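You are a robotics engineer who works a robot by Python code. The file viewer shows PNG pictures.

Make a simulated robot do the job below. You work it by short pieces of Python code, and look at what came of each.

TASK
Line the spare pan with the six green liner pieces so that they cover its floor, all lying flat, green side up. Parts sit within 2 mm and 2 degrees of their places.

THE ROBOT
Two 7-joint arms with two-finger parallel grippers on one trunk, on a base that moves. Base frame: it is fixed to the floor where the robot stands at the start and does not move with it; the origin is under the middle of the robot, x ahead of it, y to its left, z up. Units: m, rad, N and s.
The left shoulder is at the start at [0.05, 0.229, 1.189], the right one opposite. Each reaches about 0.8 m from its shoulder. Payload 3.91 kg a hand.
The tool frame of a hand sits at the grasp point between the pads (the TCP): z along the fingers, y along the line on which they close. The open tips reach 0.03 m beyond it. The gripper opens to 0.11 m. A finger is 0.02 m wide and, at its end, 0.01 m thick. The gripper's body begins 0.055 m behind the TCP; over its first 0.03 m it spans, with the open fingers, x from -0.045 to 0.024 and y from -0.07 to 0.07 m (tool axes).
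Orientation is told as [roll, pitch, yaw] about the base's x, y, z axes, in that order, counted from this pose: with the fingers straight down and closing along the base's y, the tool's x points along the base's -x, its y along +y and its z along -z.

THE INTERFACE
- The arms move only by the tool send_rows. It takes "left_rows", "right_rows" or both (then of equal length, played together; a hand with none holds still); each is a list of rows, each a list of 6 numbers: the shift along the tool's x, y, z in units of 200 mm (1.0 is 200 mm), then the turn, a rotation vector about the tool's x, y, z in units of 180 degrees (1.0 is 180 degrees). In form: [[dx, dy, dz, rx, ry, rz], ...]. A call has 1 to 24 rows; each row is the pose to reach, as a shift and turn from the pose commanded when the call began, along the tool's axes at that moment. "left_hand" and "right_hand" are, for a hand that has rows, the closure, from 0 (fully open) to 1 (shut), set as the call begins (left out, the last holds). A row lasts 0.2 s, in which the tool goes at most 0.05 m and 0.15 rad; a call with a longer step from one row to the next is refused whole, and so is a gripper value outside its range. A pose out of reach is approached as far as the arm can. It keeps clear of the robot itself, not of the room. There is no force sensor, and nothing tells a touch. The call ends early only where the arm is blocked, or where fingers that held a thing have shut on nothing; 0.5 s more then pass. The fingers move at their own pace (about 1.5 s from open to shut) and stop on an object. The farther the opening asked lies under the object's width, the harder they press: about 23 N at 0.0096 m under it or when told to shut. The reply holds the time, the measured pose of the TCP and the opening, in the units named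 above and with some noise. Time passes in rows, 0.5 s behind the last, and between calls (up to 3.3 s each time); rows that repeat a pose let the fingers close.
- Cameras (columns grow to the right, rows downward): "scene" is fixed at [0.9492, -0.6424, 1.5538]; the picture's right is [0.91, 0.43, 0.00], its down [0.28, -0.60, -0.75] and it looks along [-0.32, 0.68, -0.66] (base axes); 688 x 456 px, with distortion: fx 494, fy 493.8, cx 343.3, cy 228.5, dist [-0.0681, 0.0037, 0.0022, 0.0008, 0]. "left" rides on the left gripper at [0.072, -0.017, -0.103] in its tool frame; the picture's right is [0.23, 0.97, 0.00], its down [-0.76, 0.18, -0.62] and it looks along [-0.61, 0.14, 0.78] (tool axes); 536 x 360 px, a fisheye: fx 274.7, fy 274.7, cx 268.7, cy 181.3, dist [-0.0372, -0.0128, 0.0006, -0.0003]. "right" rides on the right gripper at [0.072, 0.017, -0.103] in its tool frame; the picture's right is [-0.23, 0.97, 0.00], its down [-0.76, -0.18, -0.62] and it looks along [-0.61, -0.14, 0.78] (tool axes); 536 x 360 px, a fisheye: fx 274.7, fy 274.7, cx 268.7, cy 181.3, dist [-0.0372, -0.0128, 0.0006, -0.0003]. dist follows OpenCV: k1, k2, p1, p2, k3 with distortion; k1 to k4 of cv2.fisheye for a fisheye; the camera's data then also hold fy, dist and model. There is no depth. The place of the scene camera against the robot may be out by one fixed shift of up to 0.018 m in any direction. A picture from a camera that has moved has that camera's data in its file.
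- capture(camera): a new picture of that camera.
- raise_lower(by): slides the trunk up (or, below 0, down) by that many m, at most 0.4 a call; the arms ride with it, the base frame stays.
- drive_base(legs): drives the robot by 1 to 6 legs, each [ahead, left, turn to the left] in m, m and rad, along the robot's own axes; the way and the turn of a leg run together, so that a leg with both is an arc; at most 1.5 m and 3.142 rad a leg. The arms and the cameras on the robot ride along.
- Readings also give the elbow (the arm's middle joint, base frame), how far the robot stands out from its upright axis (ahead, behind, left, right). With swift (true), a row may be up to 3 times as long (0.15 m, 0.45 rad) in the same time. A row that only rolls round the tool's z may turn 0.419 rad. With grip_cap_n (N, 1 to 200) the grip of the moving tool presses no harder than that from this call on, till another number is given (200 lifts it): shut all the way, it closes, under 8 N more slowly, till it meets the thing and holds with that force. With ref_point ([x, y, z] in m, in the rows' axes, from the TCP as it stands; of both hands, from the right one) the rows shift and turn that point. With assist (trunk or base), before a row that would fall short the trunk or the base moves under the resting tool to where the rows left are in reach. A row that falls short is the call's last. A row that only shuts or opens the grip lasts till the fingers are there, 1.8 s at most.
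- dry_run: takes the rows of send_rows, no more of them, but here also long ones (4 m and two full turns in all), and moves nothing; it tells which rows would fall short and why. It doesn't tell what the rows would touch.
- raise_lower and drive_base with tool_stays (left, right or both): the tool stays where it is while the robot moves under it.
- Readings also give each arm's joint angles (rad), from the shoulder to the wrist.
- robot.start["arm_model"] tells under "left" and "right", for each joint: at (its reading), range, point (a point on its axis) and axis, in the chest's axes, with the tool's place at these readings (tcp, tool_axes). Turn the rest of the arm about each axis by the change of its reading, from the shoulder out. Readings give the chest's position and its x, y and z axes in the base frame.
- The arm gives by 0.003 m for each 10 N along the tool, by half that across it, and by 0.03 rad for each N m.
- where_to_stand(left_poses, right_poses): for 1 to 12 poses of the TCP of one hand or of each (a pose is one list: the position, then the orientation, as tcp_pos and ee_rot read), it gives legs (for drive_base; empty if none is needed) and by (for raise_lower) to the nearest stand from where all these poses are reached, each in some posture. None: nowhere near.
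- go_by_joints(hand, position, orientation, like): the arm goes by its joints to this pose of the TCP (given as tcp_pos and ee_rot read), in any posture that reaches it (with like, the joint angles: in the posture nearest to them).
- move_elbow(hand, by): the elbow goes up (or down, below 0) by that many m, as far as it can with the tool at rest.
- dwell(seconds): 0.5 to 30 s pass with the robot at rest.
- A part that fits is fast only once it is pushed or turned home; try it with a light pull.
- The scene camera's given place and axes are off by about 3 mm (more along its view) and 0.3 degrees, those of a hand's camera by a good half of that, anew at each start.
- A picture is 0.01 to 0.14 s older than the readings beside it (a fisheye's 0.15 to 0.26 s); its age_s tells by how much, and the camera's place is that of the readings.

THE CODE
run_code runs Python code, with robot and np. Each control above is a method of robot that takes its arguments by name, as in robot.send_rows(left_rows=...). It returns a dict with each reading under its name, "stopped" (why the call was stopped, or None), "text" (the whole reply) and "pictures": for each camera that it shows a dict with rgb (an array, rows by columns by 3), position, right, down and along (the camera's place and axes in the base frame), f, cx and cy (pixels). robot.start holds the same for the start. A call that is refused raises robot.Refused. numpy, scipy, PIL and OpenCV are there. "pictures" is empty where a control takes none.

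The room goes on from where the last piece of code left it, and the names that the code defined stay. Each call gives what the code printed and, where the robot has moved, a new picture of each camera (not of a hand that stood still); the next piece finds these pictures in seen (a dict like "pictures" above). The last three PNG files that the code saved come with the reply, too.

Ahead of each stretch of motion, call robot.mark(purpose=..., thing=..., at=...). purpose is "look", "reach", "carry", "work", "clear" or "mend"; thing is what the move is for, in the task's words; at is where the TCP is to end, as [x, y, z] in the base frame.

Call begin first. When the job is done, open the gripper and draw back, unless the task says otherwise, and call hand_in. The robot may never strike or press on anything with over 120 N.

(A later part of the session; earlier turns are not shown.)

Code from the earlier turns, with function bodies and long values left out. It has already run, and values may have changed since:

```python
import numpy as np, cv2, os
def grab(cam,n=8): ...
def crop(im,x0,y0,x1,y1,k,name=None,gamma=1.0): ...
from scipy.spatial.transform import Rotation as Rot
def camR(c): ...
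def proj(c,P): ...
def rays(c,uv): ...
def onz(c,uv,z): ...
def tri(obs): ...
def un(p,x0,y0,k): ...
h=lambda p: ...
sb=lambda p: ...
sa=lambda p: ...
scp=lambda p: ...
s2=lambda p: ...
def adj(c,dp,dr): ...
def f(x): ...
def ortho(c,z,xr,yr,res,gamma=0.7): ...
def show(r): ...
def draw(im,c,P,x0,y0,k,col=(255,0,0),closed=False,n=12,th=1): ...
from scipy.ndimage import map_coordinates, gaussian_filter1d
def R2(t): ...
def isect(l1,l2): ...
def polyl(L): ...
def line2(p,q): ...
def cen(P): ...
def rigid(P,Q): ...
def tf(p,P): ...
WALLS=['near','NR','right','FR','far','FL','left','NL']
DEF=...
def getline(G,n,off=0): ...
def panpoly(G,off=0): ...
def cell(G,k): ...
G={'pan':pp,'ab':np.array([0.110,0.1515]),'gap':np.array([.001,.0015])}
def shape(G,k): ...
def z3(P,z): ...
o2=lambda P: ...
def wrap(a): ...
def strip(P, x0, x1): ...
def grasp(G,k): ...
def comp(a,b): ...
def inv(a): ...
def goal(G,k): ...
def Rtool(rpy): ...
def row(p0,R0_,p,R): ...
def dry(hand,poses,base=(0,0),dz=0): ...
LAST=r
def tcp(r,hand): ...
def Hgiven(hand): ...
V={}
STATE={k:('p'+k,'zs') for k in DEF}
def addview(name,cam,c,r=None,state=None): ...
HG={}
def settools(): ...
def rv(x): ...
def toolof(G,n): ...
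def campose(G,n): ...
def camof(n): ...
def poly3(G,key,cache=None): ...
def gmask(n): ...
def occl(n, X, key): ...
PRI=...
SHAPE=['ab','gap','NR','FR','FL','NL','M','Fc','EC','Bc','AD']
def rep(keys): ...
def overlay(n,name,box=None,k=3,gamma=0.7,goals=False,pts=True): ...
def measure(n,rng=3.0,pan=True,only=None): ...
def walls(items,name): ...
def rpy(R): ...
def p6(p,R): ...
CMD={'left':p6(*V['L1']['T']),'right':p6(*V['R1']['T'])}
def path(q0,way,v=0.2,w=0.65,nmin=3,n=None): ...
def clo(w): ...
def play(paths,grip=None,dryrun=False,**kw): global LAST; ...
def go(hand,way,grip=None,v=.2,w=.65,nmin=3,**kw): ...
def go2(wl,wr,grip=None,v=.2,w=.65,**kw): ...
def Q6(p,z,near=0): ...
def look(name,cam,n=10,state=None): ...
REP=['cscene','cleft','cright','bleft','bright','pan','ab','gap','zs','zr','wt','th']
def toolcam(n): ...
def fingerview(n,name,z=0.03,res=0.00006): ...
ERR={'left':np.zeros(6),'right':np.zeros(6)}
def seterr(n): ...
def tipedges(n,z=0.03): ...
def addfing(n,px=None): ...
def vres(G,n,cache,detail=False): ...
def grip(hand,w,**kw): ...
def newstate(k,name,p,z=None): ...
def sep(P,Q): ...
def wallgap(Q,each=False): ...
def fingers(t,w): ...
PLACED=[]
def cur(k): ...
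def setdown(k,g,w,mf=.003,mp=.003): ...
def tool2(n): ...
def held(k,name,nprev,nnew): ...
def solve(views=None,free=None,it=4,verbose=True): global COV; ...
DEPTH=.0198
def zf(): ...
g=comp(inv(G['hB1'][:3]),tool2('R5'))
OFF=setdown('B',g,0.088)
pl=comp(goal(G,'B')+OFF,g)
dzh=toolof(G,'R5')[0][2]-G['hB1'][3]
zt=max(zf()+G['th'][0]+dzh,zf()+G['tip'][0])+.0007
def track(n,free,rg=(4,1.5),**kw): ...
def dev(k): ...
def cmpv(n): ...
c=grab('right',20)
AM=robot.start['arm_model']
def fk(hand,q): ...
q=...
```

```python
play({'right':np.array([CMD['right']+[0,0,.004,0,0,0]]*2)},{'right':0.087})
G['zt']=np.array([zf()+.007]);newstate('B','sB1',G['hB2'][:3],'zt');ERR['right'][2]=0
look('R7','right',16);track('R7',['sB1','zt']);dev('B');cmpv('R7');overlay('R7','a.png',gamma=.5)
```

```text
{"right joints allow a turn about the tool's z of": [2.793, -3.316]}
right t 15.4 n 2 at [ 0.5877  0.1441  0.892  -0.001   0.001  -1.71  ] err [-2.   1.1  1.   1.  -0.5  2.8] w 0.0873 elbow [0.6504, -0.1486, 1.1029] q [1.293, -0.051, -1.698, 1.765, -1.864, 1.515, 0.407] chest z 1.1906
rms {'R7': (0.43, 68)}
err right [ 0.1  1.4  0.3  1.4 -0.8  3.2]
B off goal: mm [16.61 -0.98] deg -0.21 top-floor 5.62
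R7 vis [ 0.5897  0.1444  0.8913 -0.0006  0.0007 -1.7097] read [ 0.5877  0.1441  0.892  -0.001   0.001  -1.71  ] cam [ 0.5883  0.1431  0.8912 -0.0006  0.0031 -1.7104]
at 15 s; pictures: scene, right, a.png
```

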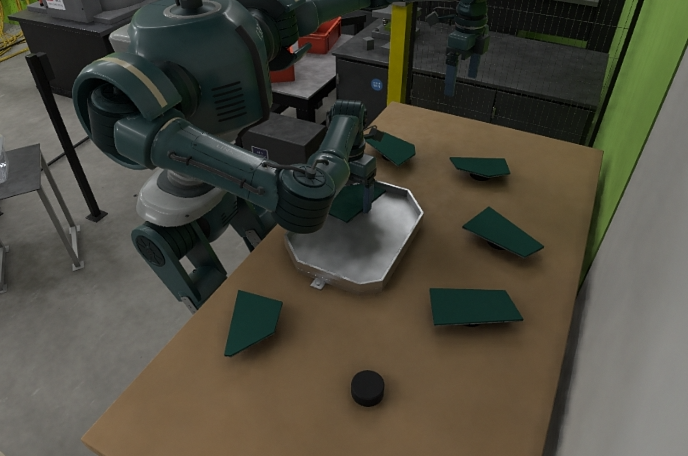

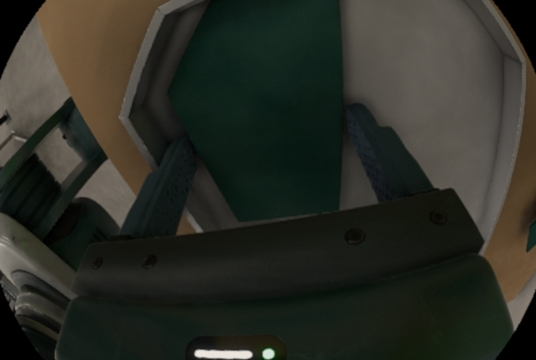

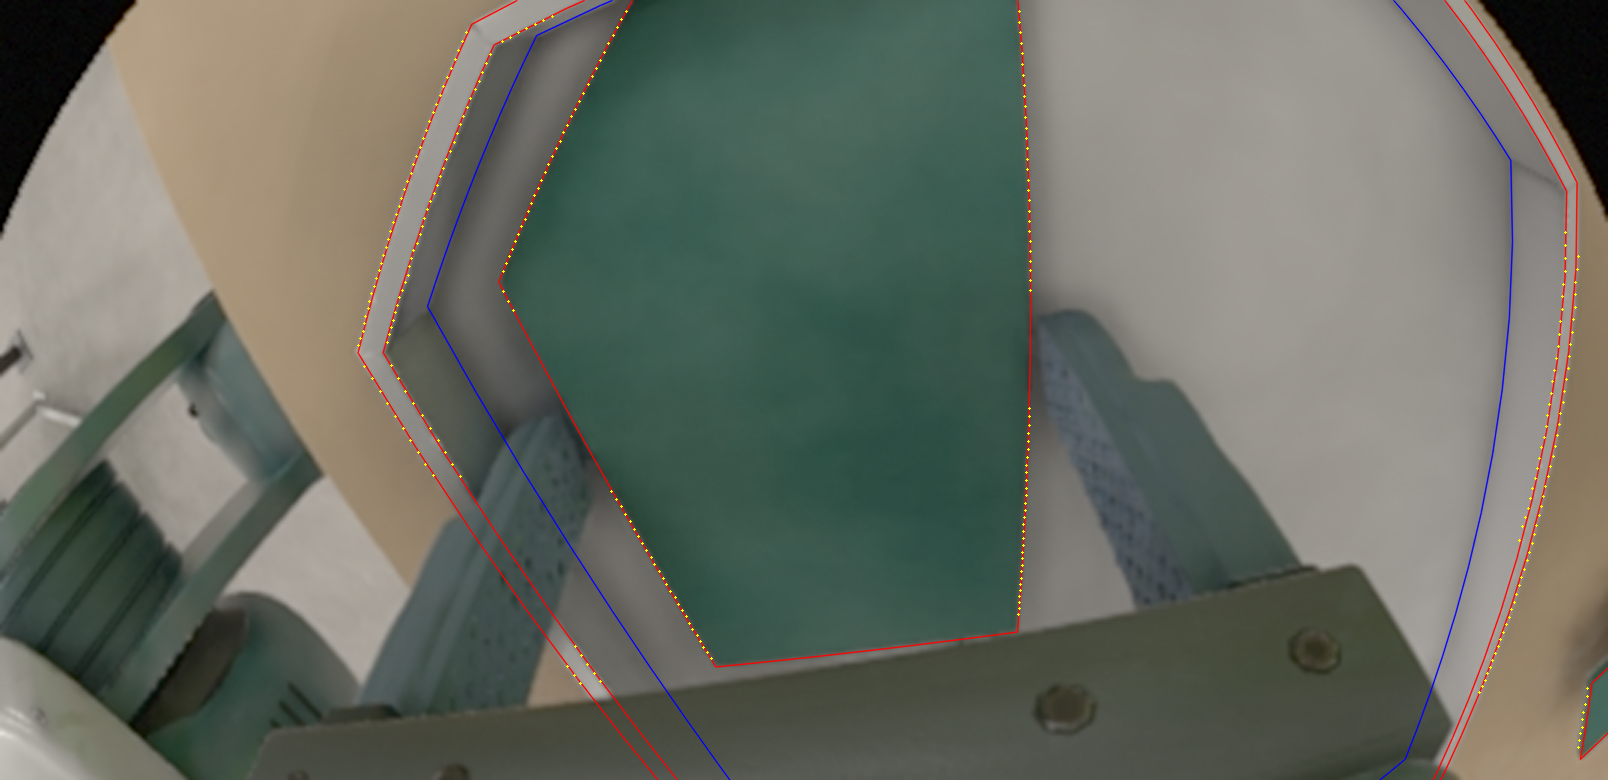

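```python
TIP={'right':0.8911-(G['zt'][0]-.006),'left':0.8911-(G['zt'][0]-.006)};print(TIP)
tg=goal(G,'B');robot.mark(purpose='work',thing='green liner piece (near left corner)',at=[tg[0],tg[1]-.005,0.896])
go('right',[CMD['right']+[0,0,.012,0,0,0]],nmin=2)
gp=np.r_[-.001,-.004,g[2]];zp=G['zt'][0]+TIP['right']-.0015
a=Q6(comp(cur('B'),gp),zp,-1.7)-ERR['right'];b=Q6(comp(tg,gp),zp,-1.7)-ERR['right']
c0=CMD['right'].copy();up=np.array([0,0,1.,0,0,0])
rows=[(c0+a)/2*[1,1,0,1,1,1]+up*c0[2],a+up*.007,a+up*.005,a+up*.002,a,a]+list(path(a,[b],v=.025))
play({'right':np.array(rows)},{'right':0.046})
newstate('B','sB2',tg,'zt');look('R8','right',16);track('R8',['sB2'],rg=(6,3,1.5));dev('B');cmpv('R8');print(wallgap(tf(cur('B'),shape(G,'B')),True)*1000);overlay('R8','a.png',gamma=.5)
```

```text
{'right': np.float64(0.028732341614981838), 'left': np.float64(0.028732341614981838)}
{"right joints allow a turn about the tool's z of": [2.793, -3.316]}
right t 16.3 n 3 at [ 0.5894  0.1436  0.9032  0.001   0.003  -1.71  ] err [-0.3  0.6  0.2  3.   1.5  2.8] w 0.0874 elbow [0.6505, -0.1512, 1.1075] q [1.311, -0.047, -1.677, 1.778, -1.845, 1.532, 0.41] chest z 1.1907
{"right joints allow a turn about the tool's z of": [2.793, -3.491]}
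right t 19.1 n 12 at [ 0.5793  0.1501  0.8977  0.001   0.001  -1.712 ] err [ 2.1 -0.1  2.4  2.4  0.2 -2.9] w 0.0458 elbow [0.6487, -0.1419, 1.1054] q [1.297, -0.079, -1.693, 1.773, -1.859, 1.529, 0.442] chest z 1.1907
rms {'R8': (0.74, 58)}
err right [ 2.5  0.8  1.4  5.2 -0.  -2.4]
B off goal: mm [ 2.57 -0.61] deg -0.7 top-floor 5.62
R8 vis [ 0.5798  0.1509  0.8967  0.0037  0.0008 -1.7115] read [ 0.5793  0.1501  0.8977  0.001   0.001  -1.712 ] cam [ 0.5784  0.1504  0.8983 -0.0002 -0.0003 -1.7118]
[  3.0277  93.1015 157.0941 198.1638 119.5618  48.7984   1.6926   3.1687]
at 19 s; pictures: scene, right, a.png
```

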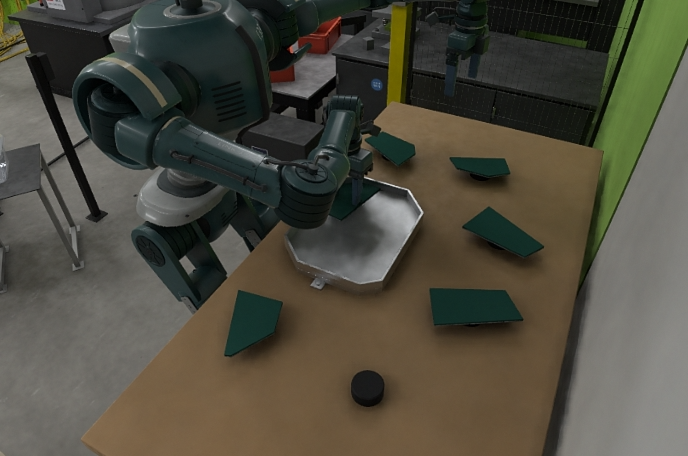

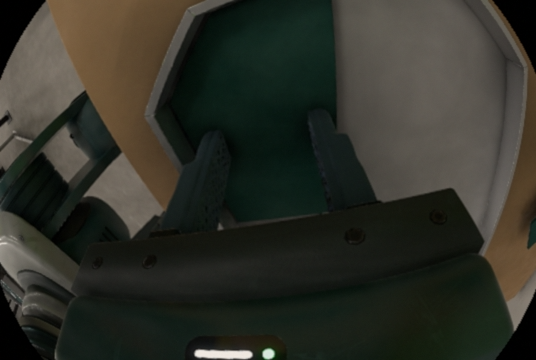

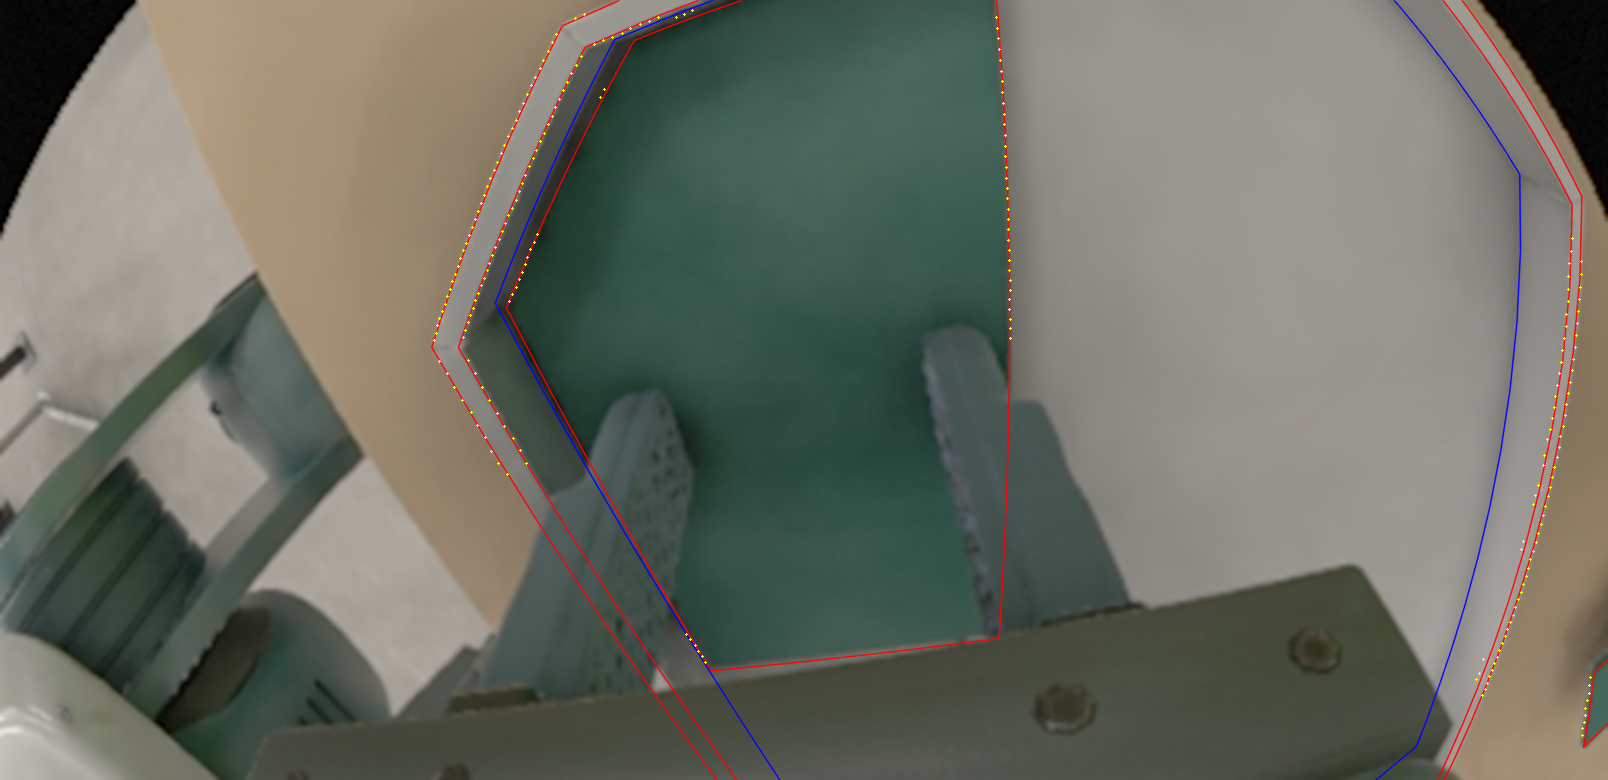

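```python
def measure(n,rng=3.0,pan=True,only=None):
    v=V[n];c=camof(n);m=gmask(n);im=c['rgb'];obs=[];Rc=camR(c)
    keys=[(k,)+st for k,st in v['state'].items() if st is not None and (only is None or k in only)]+([('rimo',),('rimi',)] if pan else [])
    ss=np.arange(-rng-3,rng+3.01,.25)
    for key in keys:
        P=poly3(G,key);inpan=len(key)>1 and wallgap(P[:,:2])>-.01
        for i in range(len(P)):
            if (key[0],i) in v.get('skip',()) or key[0] in v.get('skip',()):continue
            a,b=P[i].copy(),P[(i+1)%len(P)].copy();e=b-a;L=np.linalg.norm(e);nn=np.array([e[1],-e[0],0])/L
            near=(c['position']-a)@nn>0
            if len(key)==1 and near:continue
            dz=0.5 if near else 0
            a[2]-=dz*G['th'][0];b[2]-=dz*G['th'][0]
            if min(((a-c['position'])@Rc)[2],((b-c['position'])@Rc)[2])<-0.1:continue
            Lp=np.linalg.norm(np.diff(proj(c,np.linspace(a,b,8)),axis=0),axis=1).sum()
            if Lp<9:continue
            t=np.linspace(3/Lp,1-3/Lp,int(max(3,Lp/1.5)));X=a+t[:,None]*e
            uv=proj(c,X);tg=proj(c,X+e*1e-3)-uv;tg/=np.linalg.norm(tg,axis=1)[:,None]
            nr=np.c_[tg[:,1],-tg[:,0]];sc=((proj(c,X+nn*1e-3)-uv)*nr).sum(1);nr*=np.sign(sc)[:,None]
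            ok=~occl(n,X,key)&((X-c['position'])@Rc[:,2]>0.01)&(np.abs(sc)>0.12)
            for o in(-3,0,3):
                q=uv+nr*o;ok&=map_coordinates(m,[q[:,1],q[:,0]],order=0,cval=0)>0
            if ok.sum()<4:continue
            uv=uv[ok];nr=nr[ok];q=uv[:,None]+nr[:,None]*ss[None,:,None]
            pr=np.stack([map_coordinates(im[...,j],[q[...,1],q[...,0]],order=1,mode='nearest') for j in range(3)],-1)
            lum=pr@[.3,.59,.11];col=inpan and DEF[key[0]][i] in WALLS
            if key[0]=='rimo':sig=-(pr[...,2]+lum)/2
            elif key[0]=='rimi':sig=lum
            elif col:sig=pr[...,0]-pr[...,1]
            else:sig=(pr[...,0]+lum)/2
            g=gaussian_filter1d(gaussian_filter1d(sig,2.0,axis=1,order=1),2.0 if col else 0.8,axis=0)*4
            gi=np.where(np.abs(ss)<=rng,g,-1e9);j=gi.argmax(1);I=np.arange(len(j))
            g0,g1,g2=g[I,j-1],g[I,j],g[I,j+1]
            wv=np.clip(g-0.4*g1[:,None],0,None)*(np.abs(ss[None]-ss[j][:,None])<=(3 if col else 2));s=(wv*ss).sum(1)/np.maximum(wv.sum(1),1e-9)
            good=(g1>(1.0 if col else 2.5))&(g1>=g0)&(g1>=g2)
            if len(key)>1:
                ins=pr[I,np.clip(j-11,0,None)];good&=(ins[:,1]>ins[:,0]*1.25)&(ins[:,1]>ins[:,2]*1.0)
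                if not col:
                    q=uv+nr*(s[:,None]+5);out=np.stack([map_coordinates(im[...,jj],[q[:,1],q[:,0]],order=1,mode='nearest') for jj in range(2)],-1);good&=out[:,1]<out[:,0]*1.2
            if good.sum()<4:continue
            pt=(uv+nr*s[:,None])[good];d=rays(c,pt)@Rc
            nb=int(np.clip(len(d)//6,2,8));D=np.array([x.mean(0) for x in np.array_split(d,nb)]);D/=np.linalg.norm(D,axis=1)[:,None]
            sg=0.15 if (len(key)>1 and not near and not col) else (0.22 if key[0]=='rimo' else 0.4)
            obs.append(dict(key=key,i=i,dz=dz,D=D,sg=sg,pt=pt))
    v['obs']=obs
def regrab(n,k=16):
    c=grab(V[n]['cam'],k);d=np.abs(cv2.GaussianBlur(c['rgb']-V[n]['c']['rgb'],(0,0),1)).max();V[n]['c']['rgb']=c['rgb'];print('change',d)
regrab('R8',24);track('R8',['sB2'],rg=(2,1.5));dev('B')
measure('R7',1.5);V['R6']['obs']=[];solve([n for n in V if n!='R6'],it=5);rep(REP+['tip','zt']);dev('B');seterr('R8')
print(wallgap(tf(cur('B'),shape(G,'B')),True)*1000)
for d in vres(G,'R8',{},True):print(d[:3],d[3].round(2))
overlay('R8','a.png',(120,0,360,240),5,gamma=.45)
```

```text
change 0.8960764
rms {'R8': (0.71, 67)}
err right [ 3.   0.8  2.1 -0.3 -1.9 -2.6]
B off goal: mm [ 3.19 -0.75] deg -0.31 top-floor 5.62
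rms {'S0': (0.46, 147), 'R0': (0.49, 50), 'L0': (0.21, 16), 'R1': (0.52, 113), 'L1': (0.57, 129), 'R2': (0.41, 54), 'L2': (0.5, 57), 'R3': (0.4, 42), 'R4': (0.28, 37), 'R5': (0.38, 93), 'R7': (0.39, 68), 'R8': (0.56, 67)}
cscene [ 7.24 -6.73  3.18 -3.28  6.96  1.16] +- [1.18 0.98 1.55 0.68 0.76 1.11]
cleft [-3.58 -0.7   1.36  1.08  0.63 -1.41] +- [0.3  0.22 1.12 1.24 1.58 1.36]
cright [-2.99 -0.24  0.39  1.21 -1.62 -3.66] +- [0.2  0.18 1.12 1.   0.97 1.17]
bleft [-155.56   85.52  382.75] +- [73.96 86.32 44.45]
bright [-92.83 105.57 311.61] +- [79.83 77.13 50.65]
pan [640.85  70.78 -31.89] +- [0.41 0.41 1.32]
ab [110.51 150.68] +- [0.21 0.24]
gap [1.4  1.11] +- [0.26 0.32]
zs [882.07] +- [1.22]
zr [883.24] +- [1.21]
wt [4.63] +- [0.08]
th [6.03] +- [0.4]
tip [25.37  9.43] +- [1.11 0.12]
zt [868.76] +- [1.25]
B off goal: mm [ 3.01 -0.55] deg -0.33 top-floor 5.32
err right [ 2.6  0.5  2.1  0.8 -1.3 -2.4]
[  4.0569  93.3714 157.1242 197.4864 119.4482  48.5513   1.8284   3.6611]
('B', 0, 0) [-0.31 -0.05]
('B', 1, 0) [ 0.21  0.19  0.06 -0.01  0.08 -0.36  0.12  0.03]
('B', 2, 0) [-0.09 -0.2  -0.26 -0.15  0.03  0.01]
('B', 4, 0) [-0.05  0.08 -0.14  0.01 -0.06  0.09  0.08 -0.06]
('C', 0, 0.5) [-0.15  0.04]
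('rimo', 0, 0) [-0.06 -0.17  0.4 ]
('rimo', 4, 0) [-0.18 -0.08  0.16  0.17  0.2   0.15  0.09  0.05]
('rimo', 6, 0) [0.09 0.23]
('rimo', 7, 0) [-0.05  0.04  0.06  0.09 -0.05 -0.04 -0.06 -0.03]
('rimi', 0, 0) [0.19 0.32]
('rimi', 4, 0) [-1.1  -0.5  -0.4  -0.29 -0.26 -0.   -0.05 -0.01]
('rimi', 6, 0) [-0.32 -0.39]
('rimi', 7, 0) [ 0.07  0.02 -0.12 -0.21 -0.06  0.01  0.04 -0.08]
at 19 s; pictures: a.png
```

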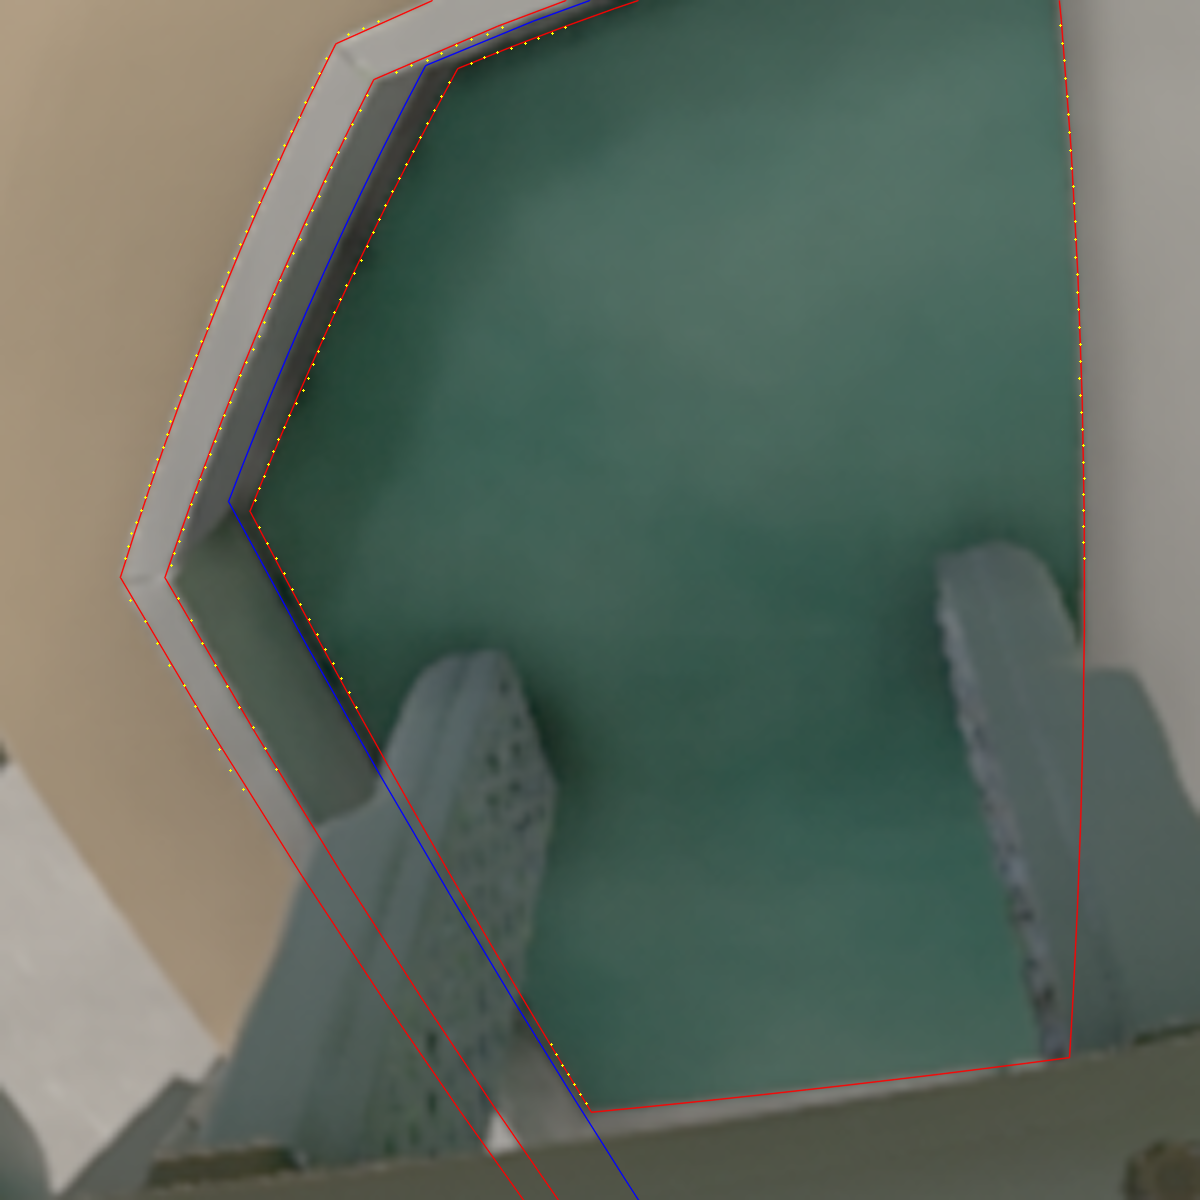

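```python
PRI['tip']=(np.array([.0255,.0095]),np.array([.00005,.001]))
BIAS={'A':[.0004,.0004,0],'B':[-.0004,.0004,0],'E':[-.0003,-.0004,0],'F':[.0004,-.0003,0],'D':[.0002,.0004,0],'C':[0,0,0]}
def target(k): return goal(G,k)+BIAS[k]
def slide(hand,k,n,extra=0.0):
    t=tool2(n);t2=comp(target(k),comp(inv(cur(k)),t));d=t2-t;d[2]=wrap(d[2]);d[:2]*=1+extra/np.linalg.norm(d[:2]);print('slide',d*1000)
    go(hand,[CMD[hand]+[d[0],d[1],0,0,0,d[2]]],v=.025)
slide('right','B','R8')
newstate('B','sB3',target('B'),'zt');look('R9','right',24);track('R9',['sB3'],rg=(3,1.5));dev('B');print(wallgap(tf(cur('B'),shape(G,'B')),True)*1000);overlay('R9','a.png',(120,0,360,240),5,gamma=.45)
```

```text
slide [-3.3829  0.9385  5.7511]
{"right joints allow a turn about the tool's z of": [2.793, -3.491]}
right t 20.1 n 4 at [ 0.574   0.1512  0.897  -0.001   0.003  -1.705 ] err [ 0.1  0.1  1.7  0.4  2.2 -1.7] w 0.0459 elbow [0.6459, -0.1407, 1.1044] q [1.297, -0.084, -1.695, 1.778, -1.861, 1.531, 0.443] chest z 1.1907
rms {'R9': (0.85, 49)}
err right [ 2.1  0.5  2.1  0.8 -0.3  0.1]
B off goal: mm [-0.85  0.51] deg -0.04 top-floor 5.32
[  0.494   91.6274 158.1715 200.5339 123.6736  50.847    0.9153   0.4609]
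at 20 s; pictures: scene, right, a.png
```

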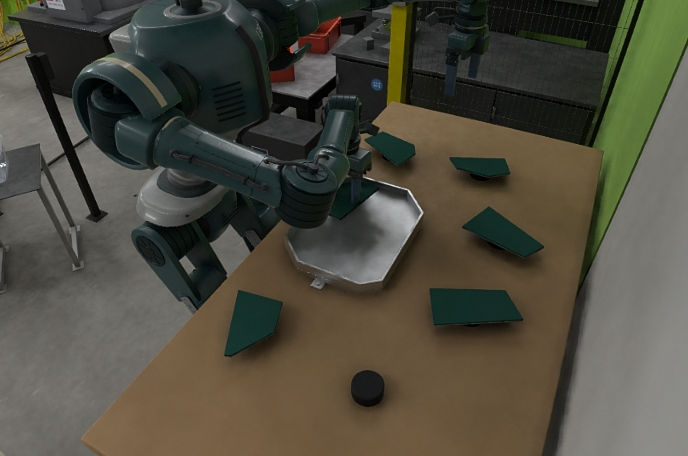

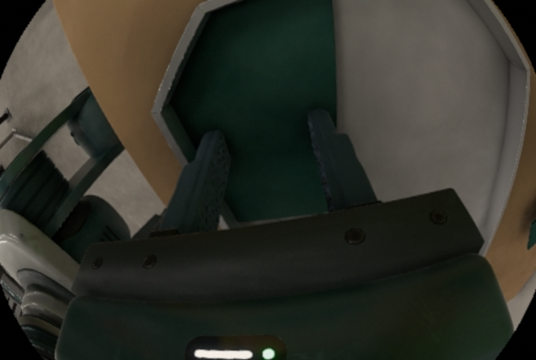

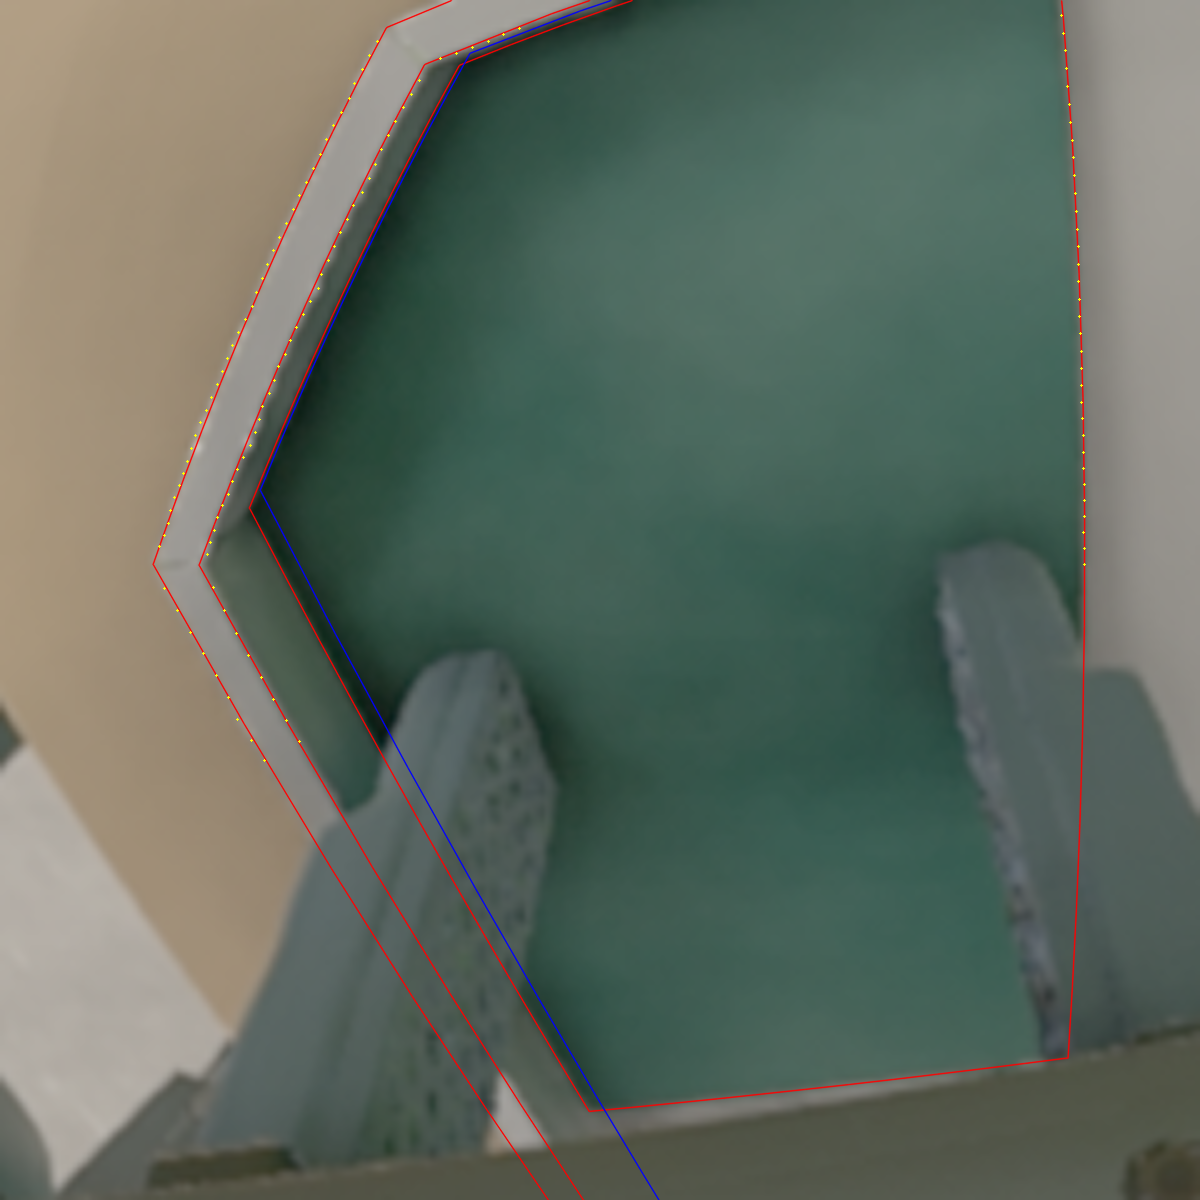

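```python
PLACED.append('B')
def liftoff(hand,back,dz=.02,thing='green liner piece'):
    c=CMD[hand]+[back[0],back[1],0,0,0,0];robot.mark(purpose='clear',thing=thing,at=list(c[:3]+[0,0,dz]))
    play({hand:np.array([c,c+up*.004,c+up*(dz*.7),c+up*dz])});ERR[hand][:3]-=[back[0],back[1],.0015]
liftoff('right',[.0018,-.0002])
newstate('B','sB4',cur('B'),'zt');look('R10','right',16);track('R10',['sB4'],rg=(3,1.5));dev('B');overlay('R10','a.png',gamma=.5)
gA,wA=grasp(G,'A');gA[2]=wrap(gA[2]+np.pi);pk=comp(G['pA'],gA);print(pk,wA)
robot.mark(purpose='reach',thing='green liner piece (far left corner)',at=[pk[0],pk[1],0.903])
go('right',[CMD['right']+up*.035,Q6(pk,.955),Q6(pk,.928)],grip=wA+.012)
```

```text
{"right joints allow a turn about the tool's z of": [2.793, -3.491]}
right t 21.3 n 4 at [ 0.5744  0.1504  0.9148  0.001   0.003  -1.703 ] err [-1.3 -0.5 -0.5  2.4  2.2  0.3] w 0.0463 elbow [0.6529, -0.1368, 1.1128] q [1.325, -0.084, -1.66, 1.796, -1.827, 1.559, 0.452] chest z 1.1907
rms {'R10': (0.63, 85)}
err right [ 0.8  1.  -1.4  2.7  1.5  0.1]
B off goal: mm [-0.89  0.46] deg 0.19 top-floor 5.32
[ 0.5898 -0.2436 -1.1977] 0.0800953446602433
{"right joints allow a turn about the tool's z of": [3.84, -2.094]}
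right t 24.5 n 13 at [ 0.5901 -0.2425  0.9254  0.003   0.004  -1.189 ] err [ 0.3  1.1 -2.6  3.   4.   8.7] w 0.0926 elbow [0.424, -0.4874, 1.1726] q [1.34, 1.4, -1.649, 2.41, -1.824, 1.393, -0.918] chest z 1.1907
at 24 s; pictures: scene, right, a.png
```

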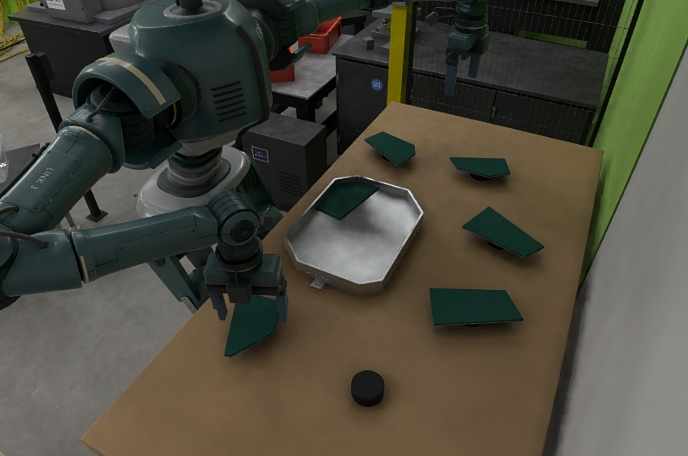

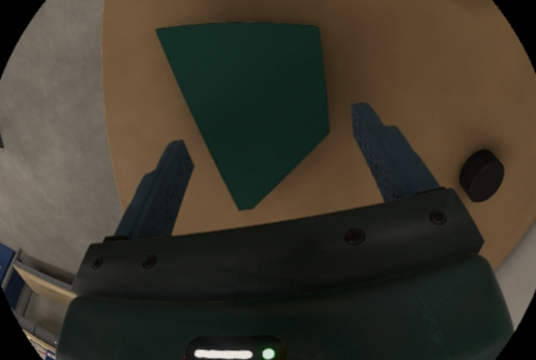

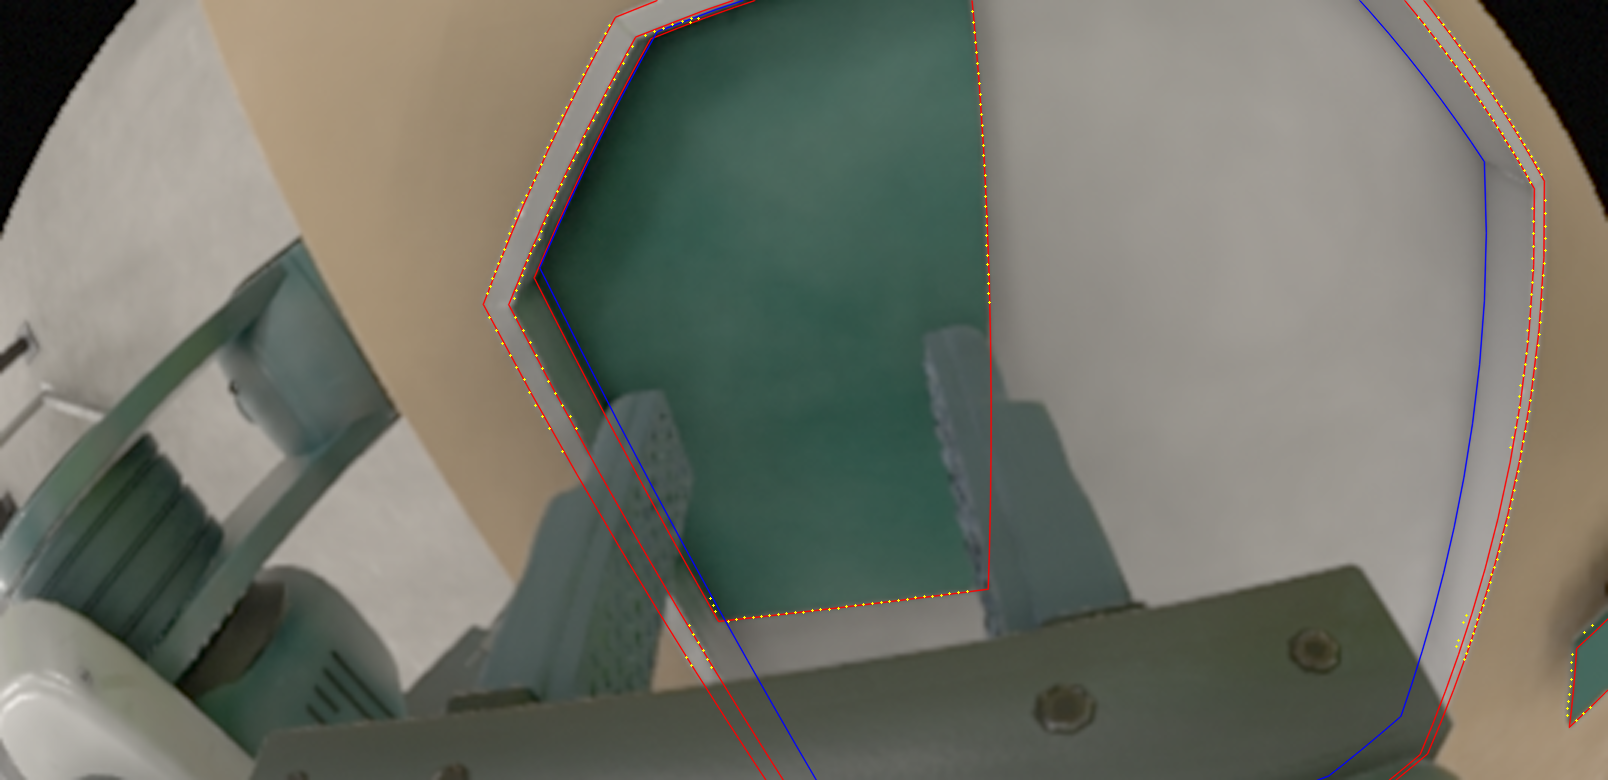

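```python
look('R11','right',12);track('R11',[]);cmpv('R11')
def full(it=4):
    solve([n for n in V if V[n]['obs'] and not V[n].get('out')],it=it,verbose=False);G['zf'][0]=zf()
V['R5']['out']=True
full();rep(REP+['tip','zt']);dev('B');seterr('R11');overlay('R11','a.png')
```

```text
rms {'R11': (1.53, 34)}
err right [ 2.3  1.4 -1.7  2.7  8.9 -3.1]
R11 vis [ 0.5921 -0.2422  0.9263  0.0027  0.0089 -1.2008] read [ 0.5901 -0.2425  0.9254  0.003   0.004  -1.189 ] cam [ 0.5903 -0.2436  0.926   0.0028  0.007  -1.1923]
cscene [ 6.86 -6.81  3.03 -3.14  6.89  1.34] +- [1.13 0.94 1.06 0.65 0.75 1.08]
cleft [-3.58 -0.71  1.47  1.07  0.79 -1.49] +- [0.3  0.22 0.18 1.23 1.57 1.35]
cright [-2.83 -0.21  0.59  1.38 -2.24 -2.78] +- [0.19 0.17 0.13 0.94 0.89 1.13]
bleft [-191.16   97.21  374.57] +- [71.83 85.3  43.23]
bright [-94.31 139.34 327.68] +- [75.95 76.1  46.49]
pan [640.47  70.5  -31.62] +- [0.38 0.38 1.27]
ab [110.5  150.63] +- [0.19 0.23]
gap [1.14 1.45] +- [0.24 0.28]
zs [882.32] +- [0.48]
zr [883.32] +- [0.48]
wt [4.66] +- [0.07]
th [6.03] +- [0.4]
tip [25.5   9.44] +- [0.05 0.12]
zt [869.13] +- [0.54]
B off goal: mm [-0.48  0.36] deg 0.15 top-floor 5.61
err right [ 1.9  1.  -1.7  3.6  6.   2. ]
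at 24 s; pictures: a.png
```

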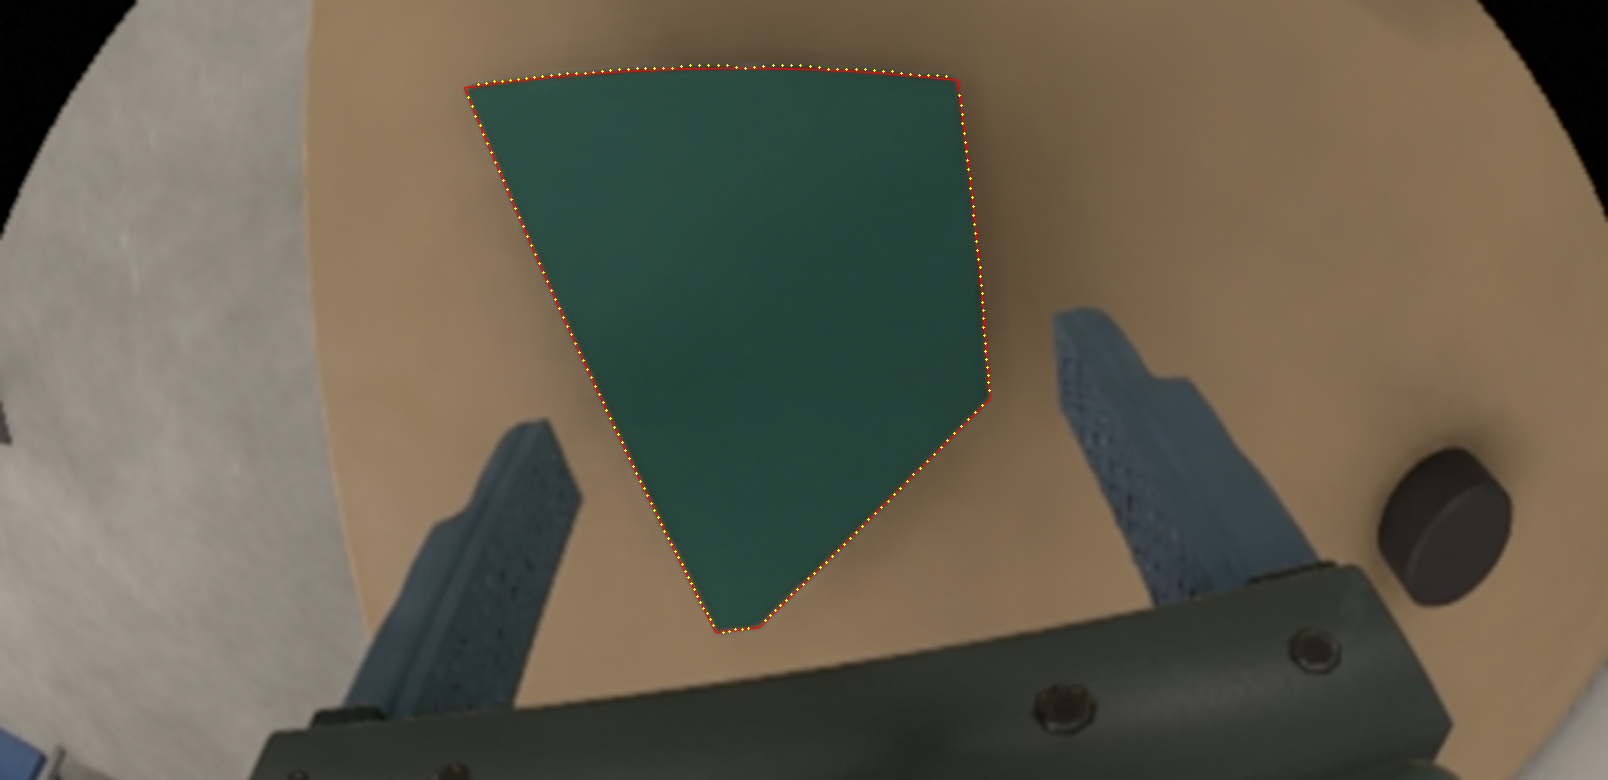

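```python
TIPC=.0283
def descend_grip(hand,k,n,flip,depth,names):
    g,w=grasp(G,k)
    if flip:g[2]=wrap(g[2]+np.pi)
    pk=comp(cur(k),g);seterr(n)
    q=Q6(pk,G['zs'][0]+G['tip'][0]-depth,CMD[hand][5])-ERR[hand]
    assert np.abs(q-CMD[hand])[:2].max()<.008
    go(hand,[q+up*.012,q],v=.06)
    look(names[0],hand,10);track(names[0],[]);t=p6(*toolof(G,names[0]));d=G['zs'][0]+G['tip'][0]-t[2]
    e=comp(inv(pk),t[[0,1,5]]);print('pad depth',d,'grasp err',e*1000,'tilt',t[3:5])
    return d,e
def close_on(hand,k,name,sn):
    grip(hand,0.0,grip_cap_n=15)
    newstate(k,sn,np.r_[cur(k),G['zs'],0,0]);PRI[sn]=(G[sn].copy(),np.array([.01,.01,.05,.001,.004,.004]))
    look(name,hand,10);track(name,[sn]);print('moved',(G[sn]-PRI[sn][0])*1000);overlay(name,'a.png')
    p,R=toolof(G,name);print('in hand',((poly3(G,(k,sn,'zs'))-p)@R*1000).round(1).tolist())
d,e=descend_grip('right','A','R11',True,.0045,['R12'])
if .0033<d<.007 and abs(e[1])<.002: close_on('right','A','R13','hA0')
```

```text
err right [ 1.9  1.  -1.7  3.6  6.   2. ]
{"right joints allow a turn about the tool's z of": [3.84, -2.094]}
right t 25.9 n 5 at [ 0.5877 -0.2441  0.9055  0.004  -0.003  -1.193 ] err [0.2 0.8 0.5 7.6 3.  2.1] w 0.0926 elbow [0.4239, -0.4866, 1.1688] q [1.286, 1.388, -1.682, 2.396, -1.904, 1.347, -0.902] chest z 1.1907
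rms {'R12': (0.42, 32)}
err right [ 1.5  1.  -0.7  5.7  4.5  6.9]
pad depth 0.0034990251863792343 grasp err [-0.117  -0.366   4.8752] tilt [ 0.0021 -0.0015]
{"right joints allow a turn about the tool's z of": [3.84, -2.094]}
right t 26.8 n 1 at [ 0.5882 -0.2441  0.9056 -0.006  -0.004  -1.191 ] err [ 0.7  0.8  0.6 -2.4  2.   4.1] w 0.079 elbow [0.4278, -0.4852, 1.1683] q [1.288, 1.382, -1.681, 2.391, -1.897, 1.356, -0.901] chest z 1.1907
rms {'R13': (0.35, 31)}
err right [ 0.3  0.9 -0.2 -2.2  1.6  3.5]
moved [-1.7827 -0.5142 -4.5008  0.0242 -1.1368 -3.0576]
in hand [[74.2, -43.3, 22.7], [-65.7, -36.2, 22.9], [-66.4, -24.9, 22.8], [-15.6, 38.0, 22.2], [50.2, 42.2, 22.0]]
at 27 s; pictures: scene, right, a.png
```

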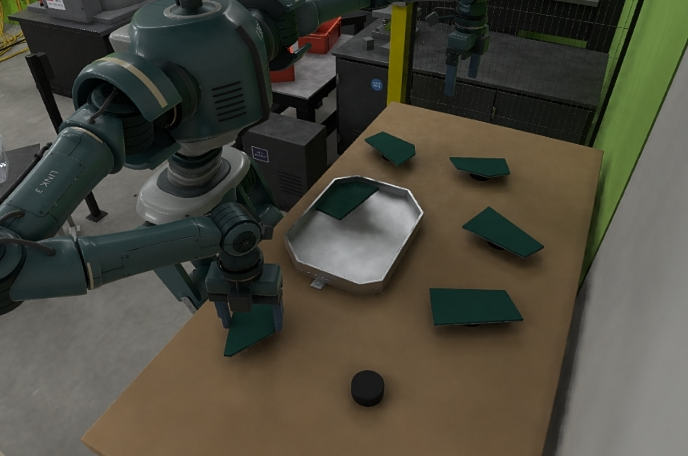

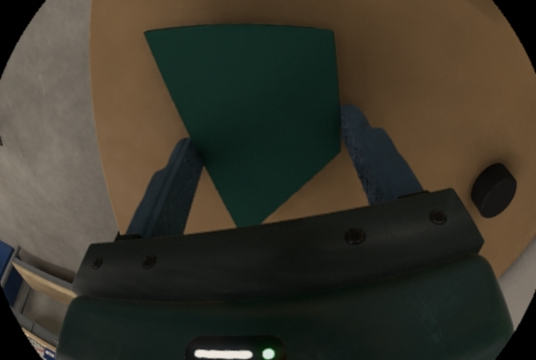

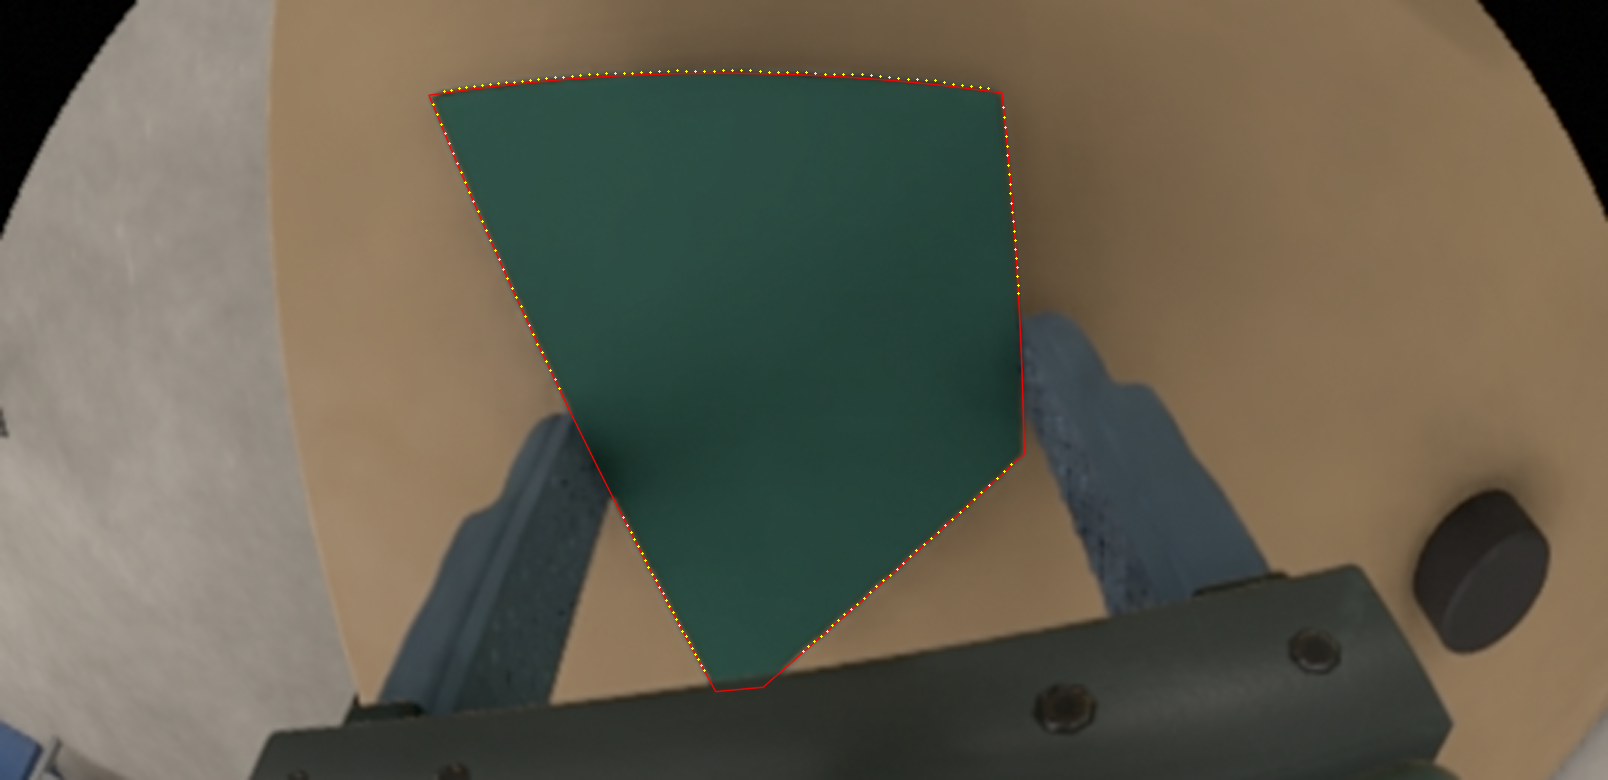

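```python
def inhand(k,n):
    p,R=toolof(G,n);return (poly3(G,(k,)+V[n]['state'][k])-p)@R
def lookheld(hand,k,n,nprev,sn,cnt=12):
    look(n,hand,cnt);track(n,[sn],init=lambda:held(k,sn,nprev,n));d=inhand(k,n)-inhand(k,nprev);print('slip',(d*1000).round(1).tolist());return np.abs(d).max()
g=comp(inv(cur('A')),tool2('R13'));OFF=setdown('A',g,0.085,.002,.0028);print(OFF)
pl=comp(goal(G,'A')+OFF,g);zh=G['zr'][0]+TIPC+.010
robot.mark(purpose='carry',thing='green liner piece (far left corner)',at=[pl[0],pl[1],0.893])
go('right',[CMD['right']+up*.008],nmin=2)
s=lookheld('right','A','R14','R13','hA1');V['R14']['out']=True
if s<.003:
    go('right',[CMD['right']+up*.05,Q6(pl,zh+.04),Q6(pl,zh)])
else: overlay('R14','a.png')
```

```text
[-0.003 -0.016  0.   ]
{"right joints allow a turn about the tool's z of": [3.84, -2.094]}
right t 27.9 n 3 at [ 0.5878 -0.2428  0.9128 -0.006  -0.004  -1.191 ] err [ 0.3  2.1 -0.2 -2.4  2.   4.1] w 0.0789 elbow [0.4285, -0.485, 1.1695] q [1.3, 1.389, -1.667, 2.402, -1.874, 1.374, -0.904] chest z 1.1907
rms {'R14': (0.33, 31)}
err right [ 0.1  1.6 -0.4 -2.   2.6  3.5]
slip [[0.0, -0.0, 0.1], [0.0, -0.0, 0.1], [0.0, -0.0, 0.1], [0.0, -0.0, -0.1], [0.0, -0.0, -0.1]]
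{"right joints allow a turn about the tool's z of": [4.712, -1.396]}
right t 31.1 n 14 at [ 0.6822  0.1636  0.9229  0.005  -0.003   0.036 ] err [-0.1 -0.2  1.3  5.  -3.   4.4] w 0.0789 elbow [0.6579, -0.1371, 1.1416] q [1.424, -0.099, -1.663, 1.44, -1.707, 1.47, -1.628] chest z 1.1897
at 31 s; pictures: scene, right
```

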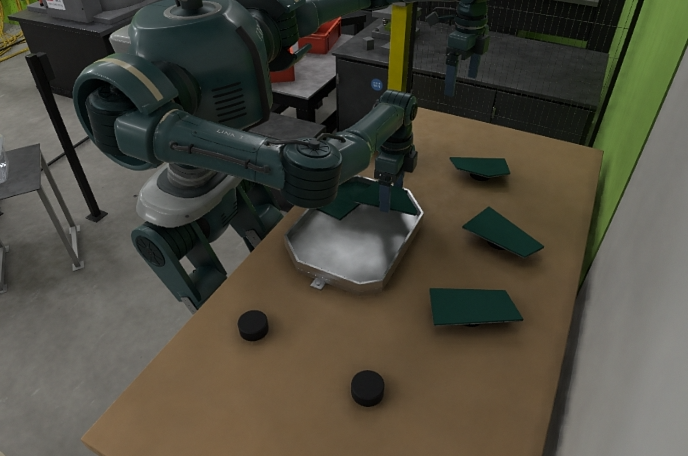

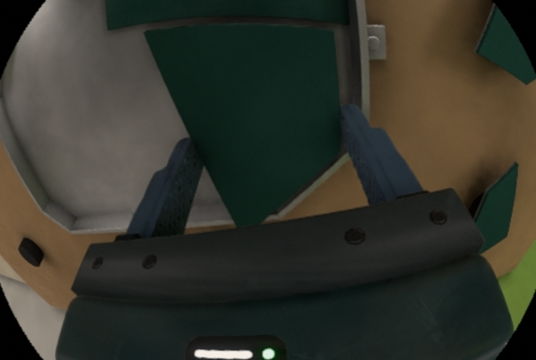

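```python
def readerr(hand):
    e=np.r_[LAST[hand+'_tcp_pos'],LAST[hand+'_ee_rot']]-CMD[hand];e[3:]=wrap(e[3:]);ERR[hand]=e
readerr('right');lookheld('right','A','R15','R14','hA2',20);full();rep(REP+['zt']);seterr('R15');cmpv('R15');dev('A');dev('B');overlay('R15','a.png',gamma=.55)
def gaps(k):
    P=tf(cur(k),shape(G,k));w=wallgap(P,True)*1000
    print(k,'gaps',{n:round(float(x),2) for n,x in zip(WALLS,w) if x<25},{j:round(float(sep(P,tf(cur(j),shape(G,j))))*1000,2) for j in PLACED if j!=k})
gaps('A')
```

```text
rms {'R15': (0.72, 134)}
err right [-1.3  0.2  0.6  2.1 -2.1  4. ]
slip [[-0.5, 0.0, 0.1], [-0.5, -0.1, 0.3], [-0.5, -0.1, 0.4], [-0.6, -0.1, 0.8], [-0.6, -0.0, 0.7]]
cscene [ 6.22 -7.    3.12 -2.94  6.46  0.8 ] +- [1.08 0.9  1.01 0.59 0.73 1.04]
cleft [-3.58 -0.79  1.47  0.52  0.86 -1.45] +- [0.29 0.22 0.18 1.22 1.54 1.33]
cright [-2.73 -0.11  0.38  1.97 -2.13 -2.33] +- [0.18 0.14 0.13 0.78 0.79 1.08]
bleft [-262.42  112.05  391.99] +- [65.88 81.29 42.56]
bright [-113.39  118.07  351.95] +- [73.08 74.73 40.25]
pan [640.55  70.53 -32.76] +- [0.35 0.35 1.16]
ab [110.3  150.55] +- [0.18 0.22]
gap [0.87 1.3 ] +- [0.22 0.25]
zs [882.49] +- [0.43]
zr [883.67] +- [0.43]
wt [4.58] +- [0.06]
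th [5.97] +- [0.37]
zt [868.98] +- [0.49]
err right [-0.9  0.1  0.7  3.4 -1.6  4.9]
R15 vis [ 0.6814  0.1639  0.9223  0.0034 -0.0016  0.0364] read [ 0.6822  0.1636  0.9229  0.005  -0.003   0.036 ] cam [ 0.6831  0.1647  0.9235  0.0059 -0.0026  0.038 ]
A off goal: mm [ -3.58 -15.99] deg 0.23 top-floor 35.62
B off goal: mm [-0.34 -0.12] deg 0.08 top-floor 5.1000000000000005
A gaps {'far': 3.82, 'FL': 13.74, 'left': 16.89} {'B': 1.92}
at 31 s; pictures: a.png
```

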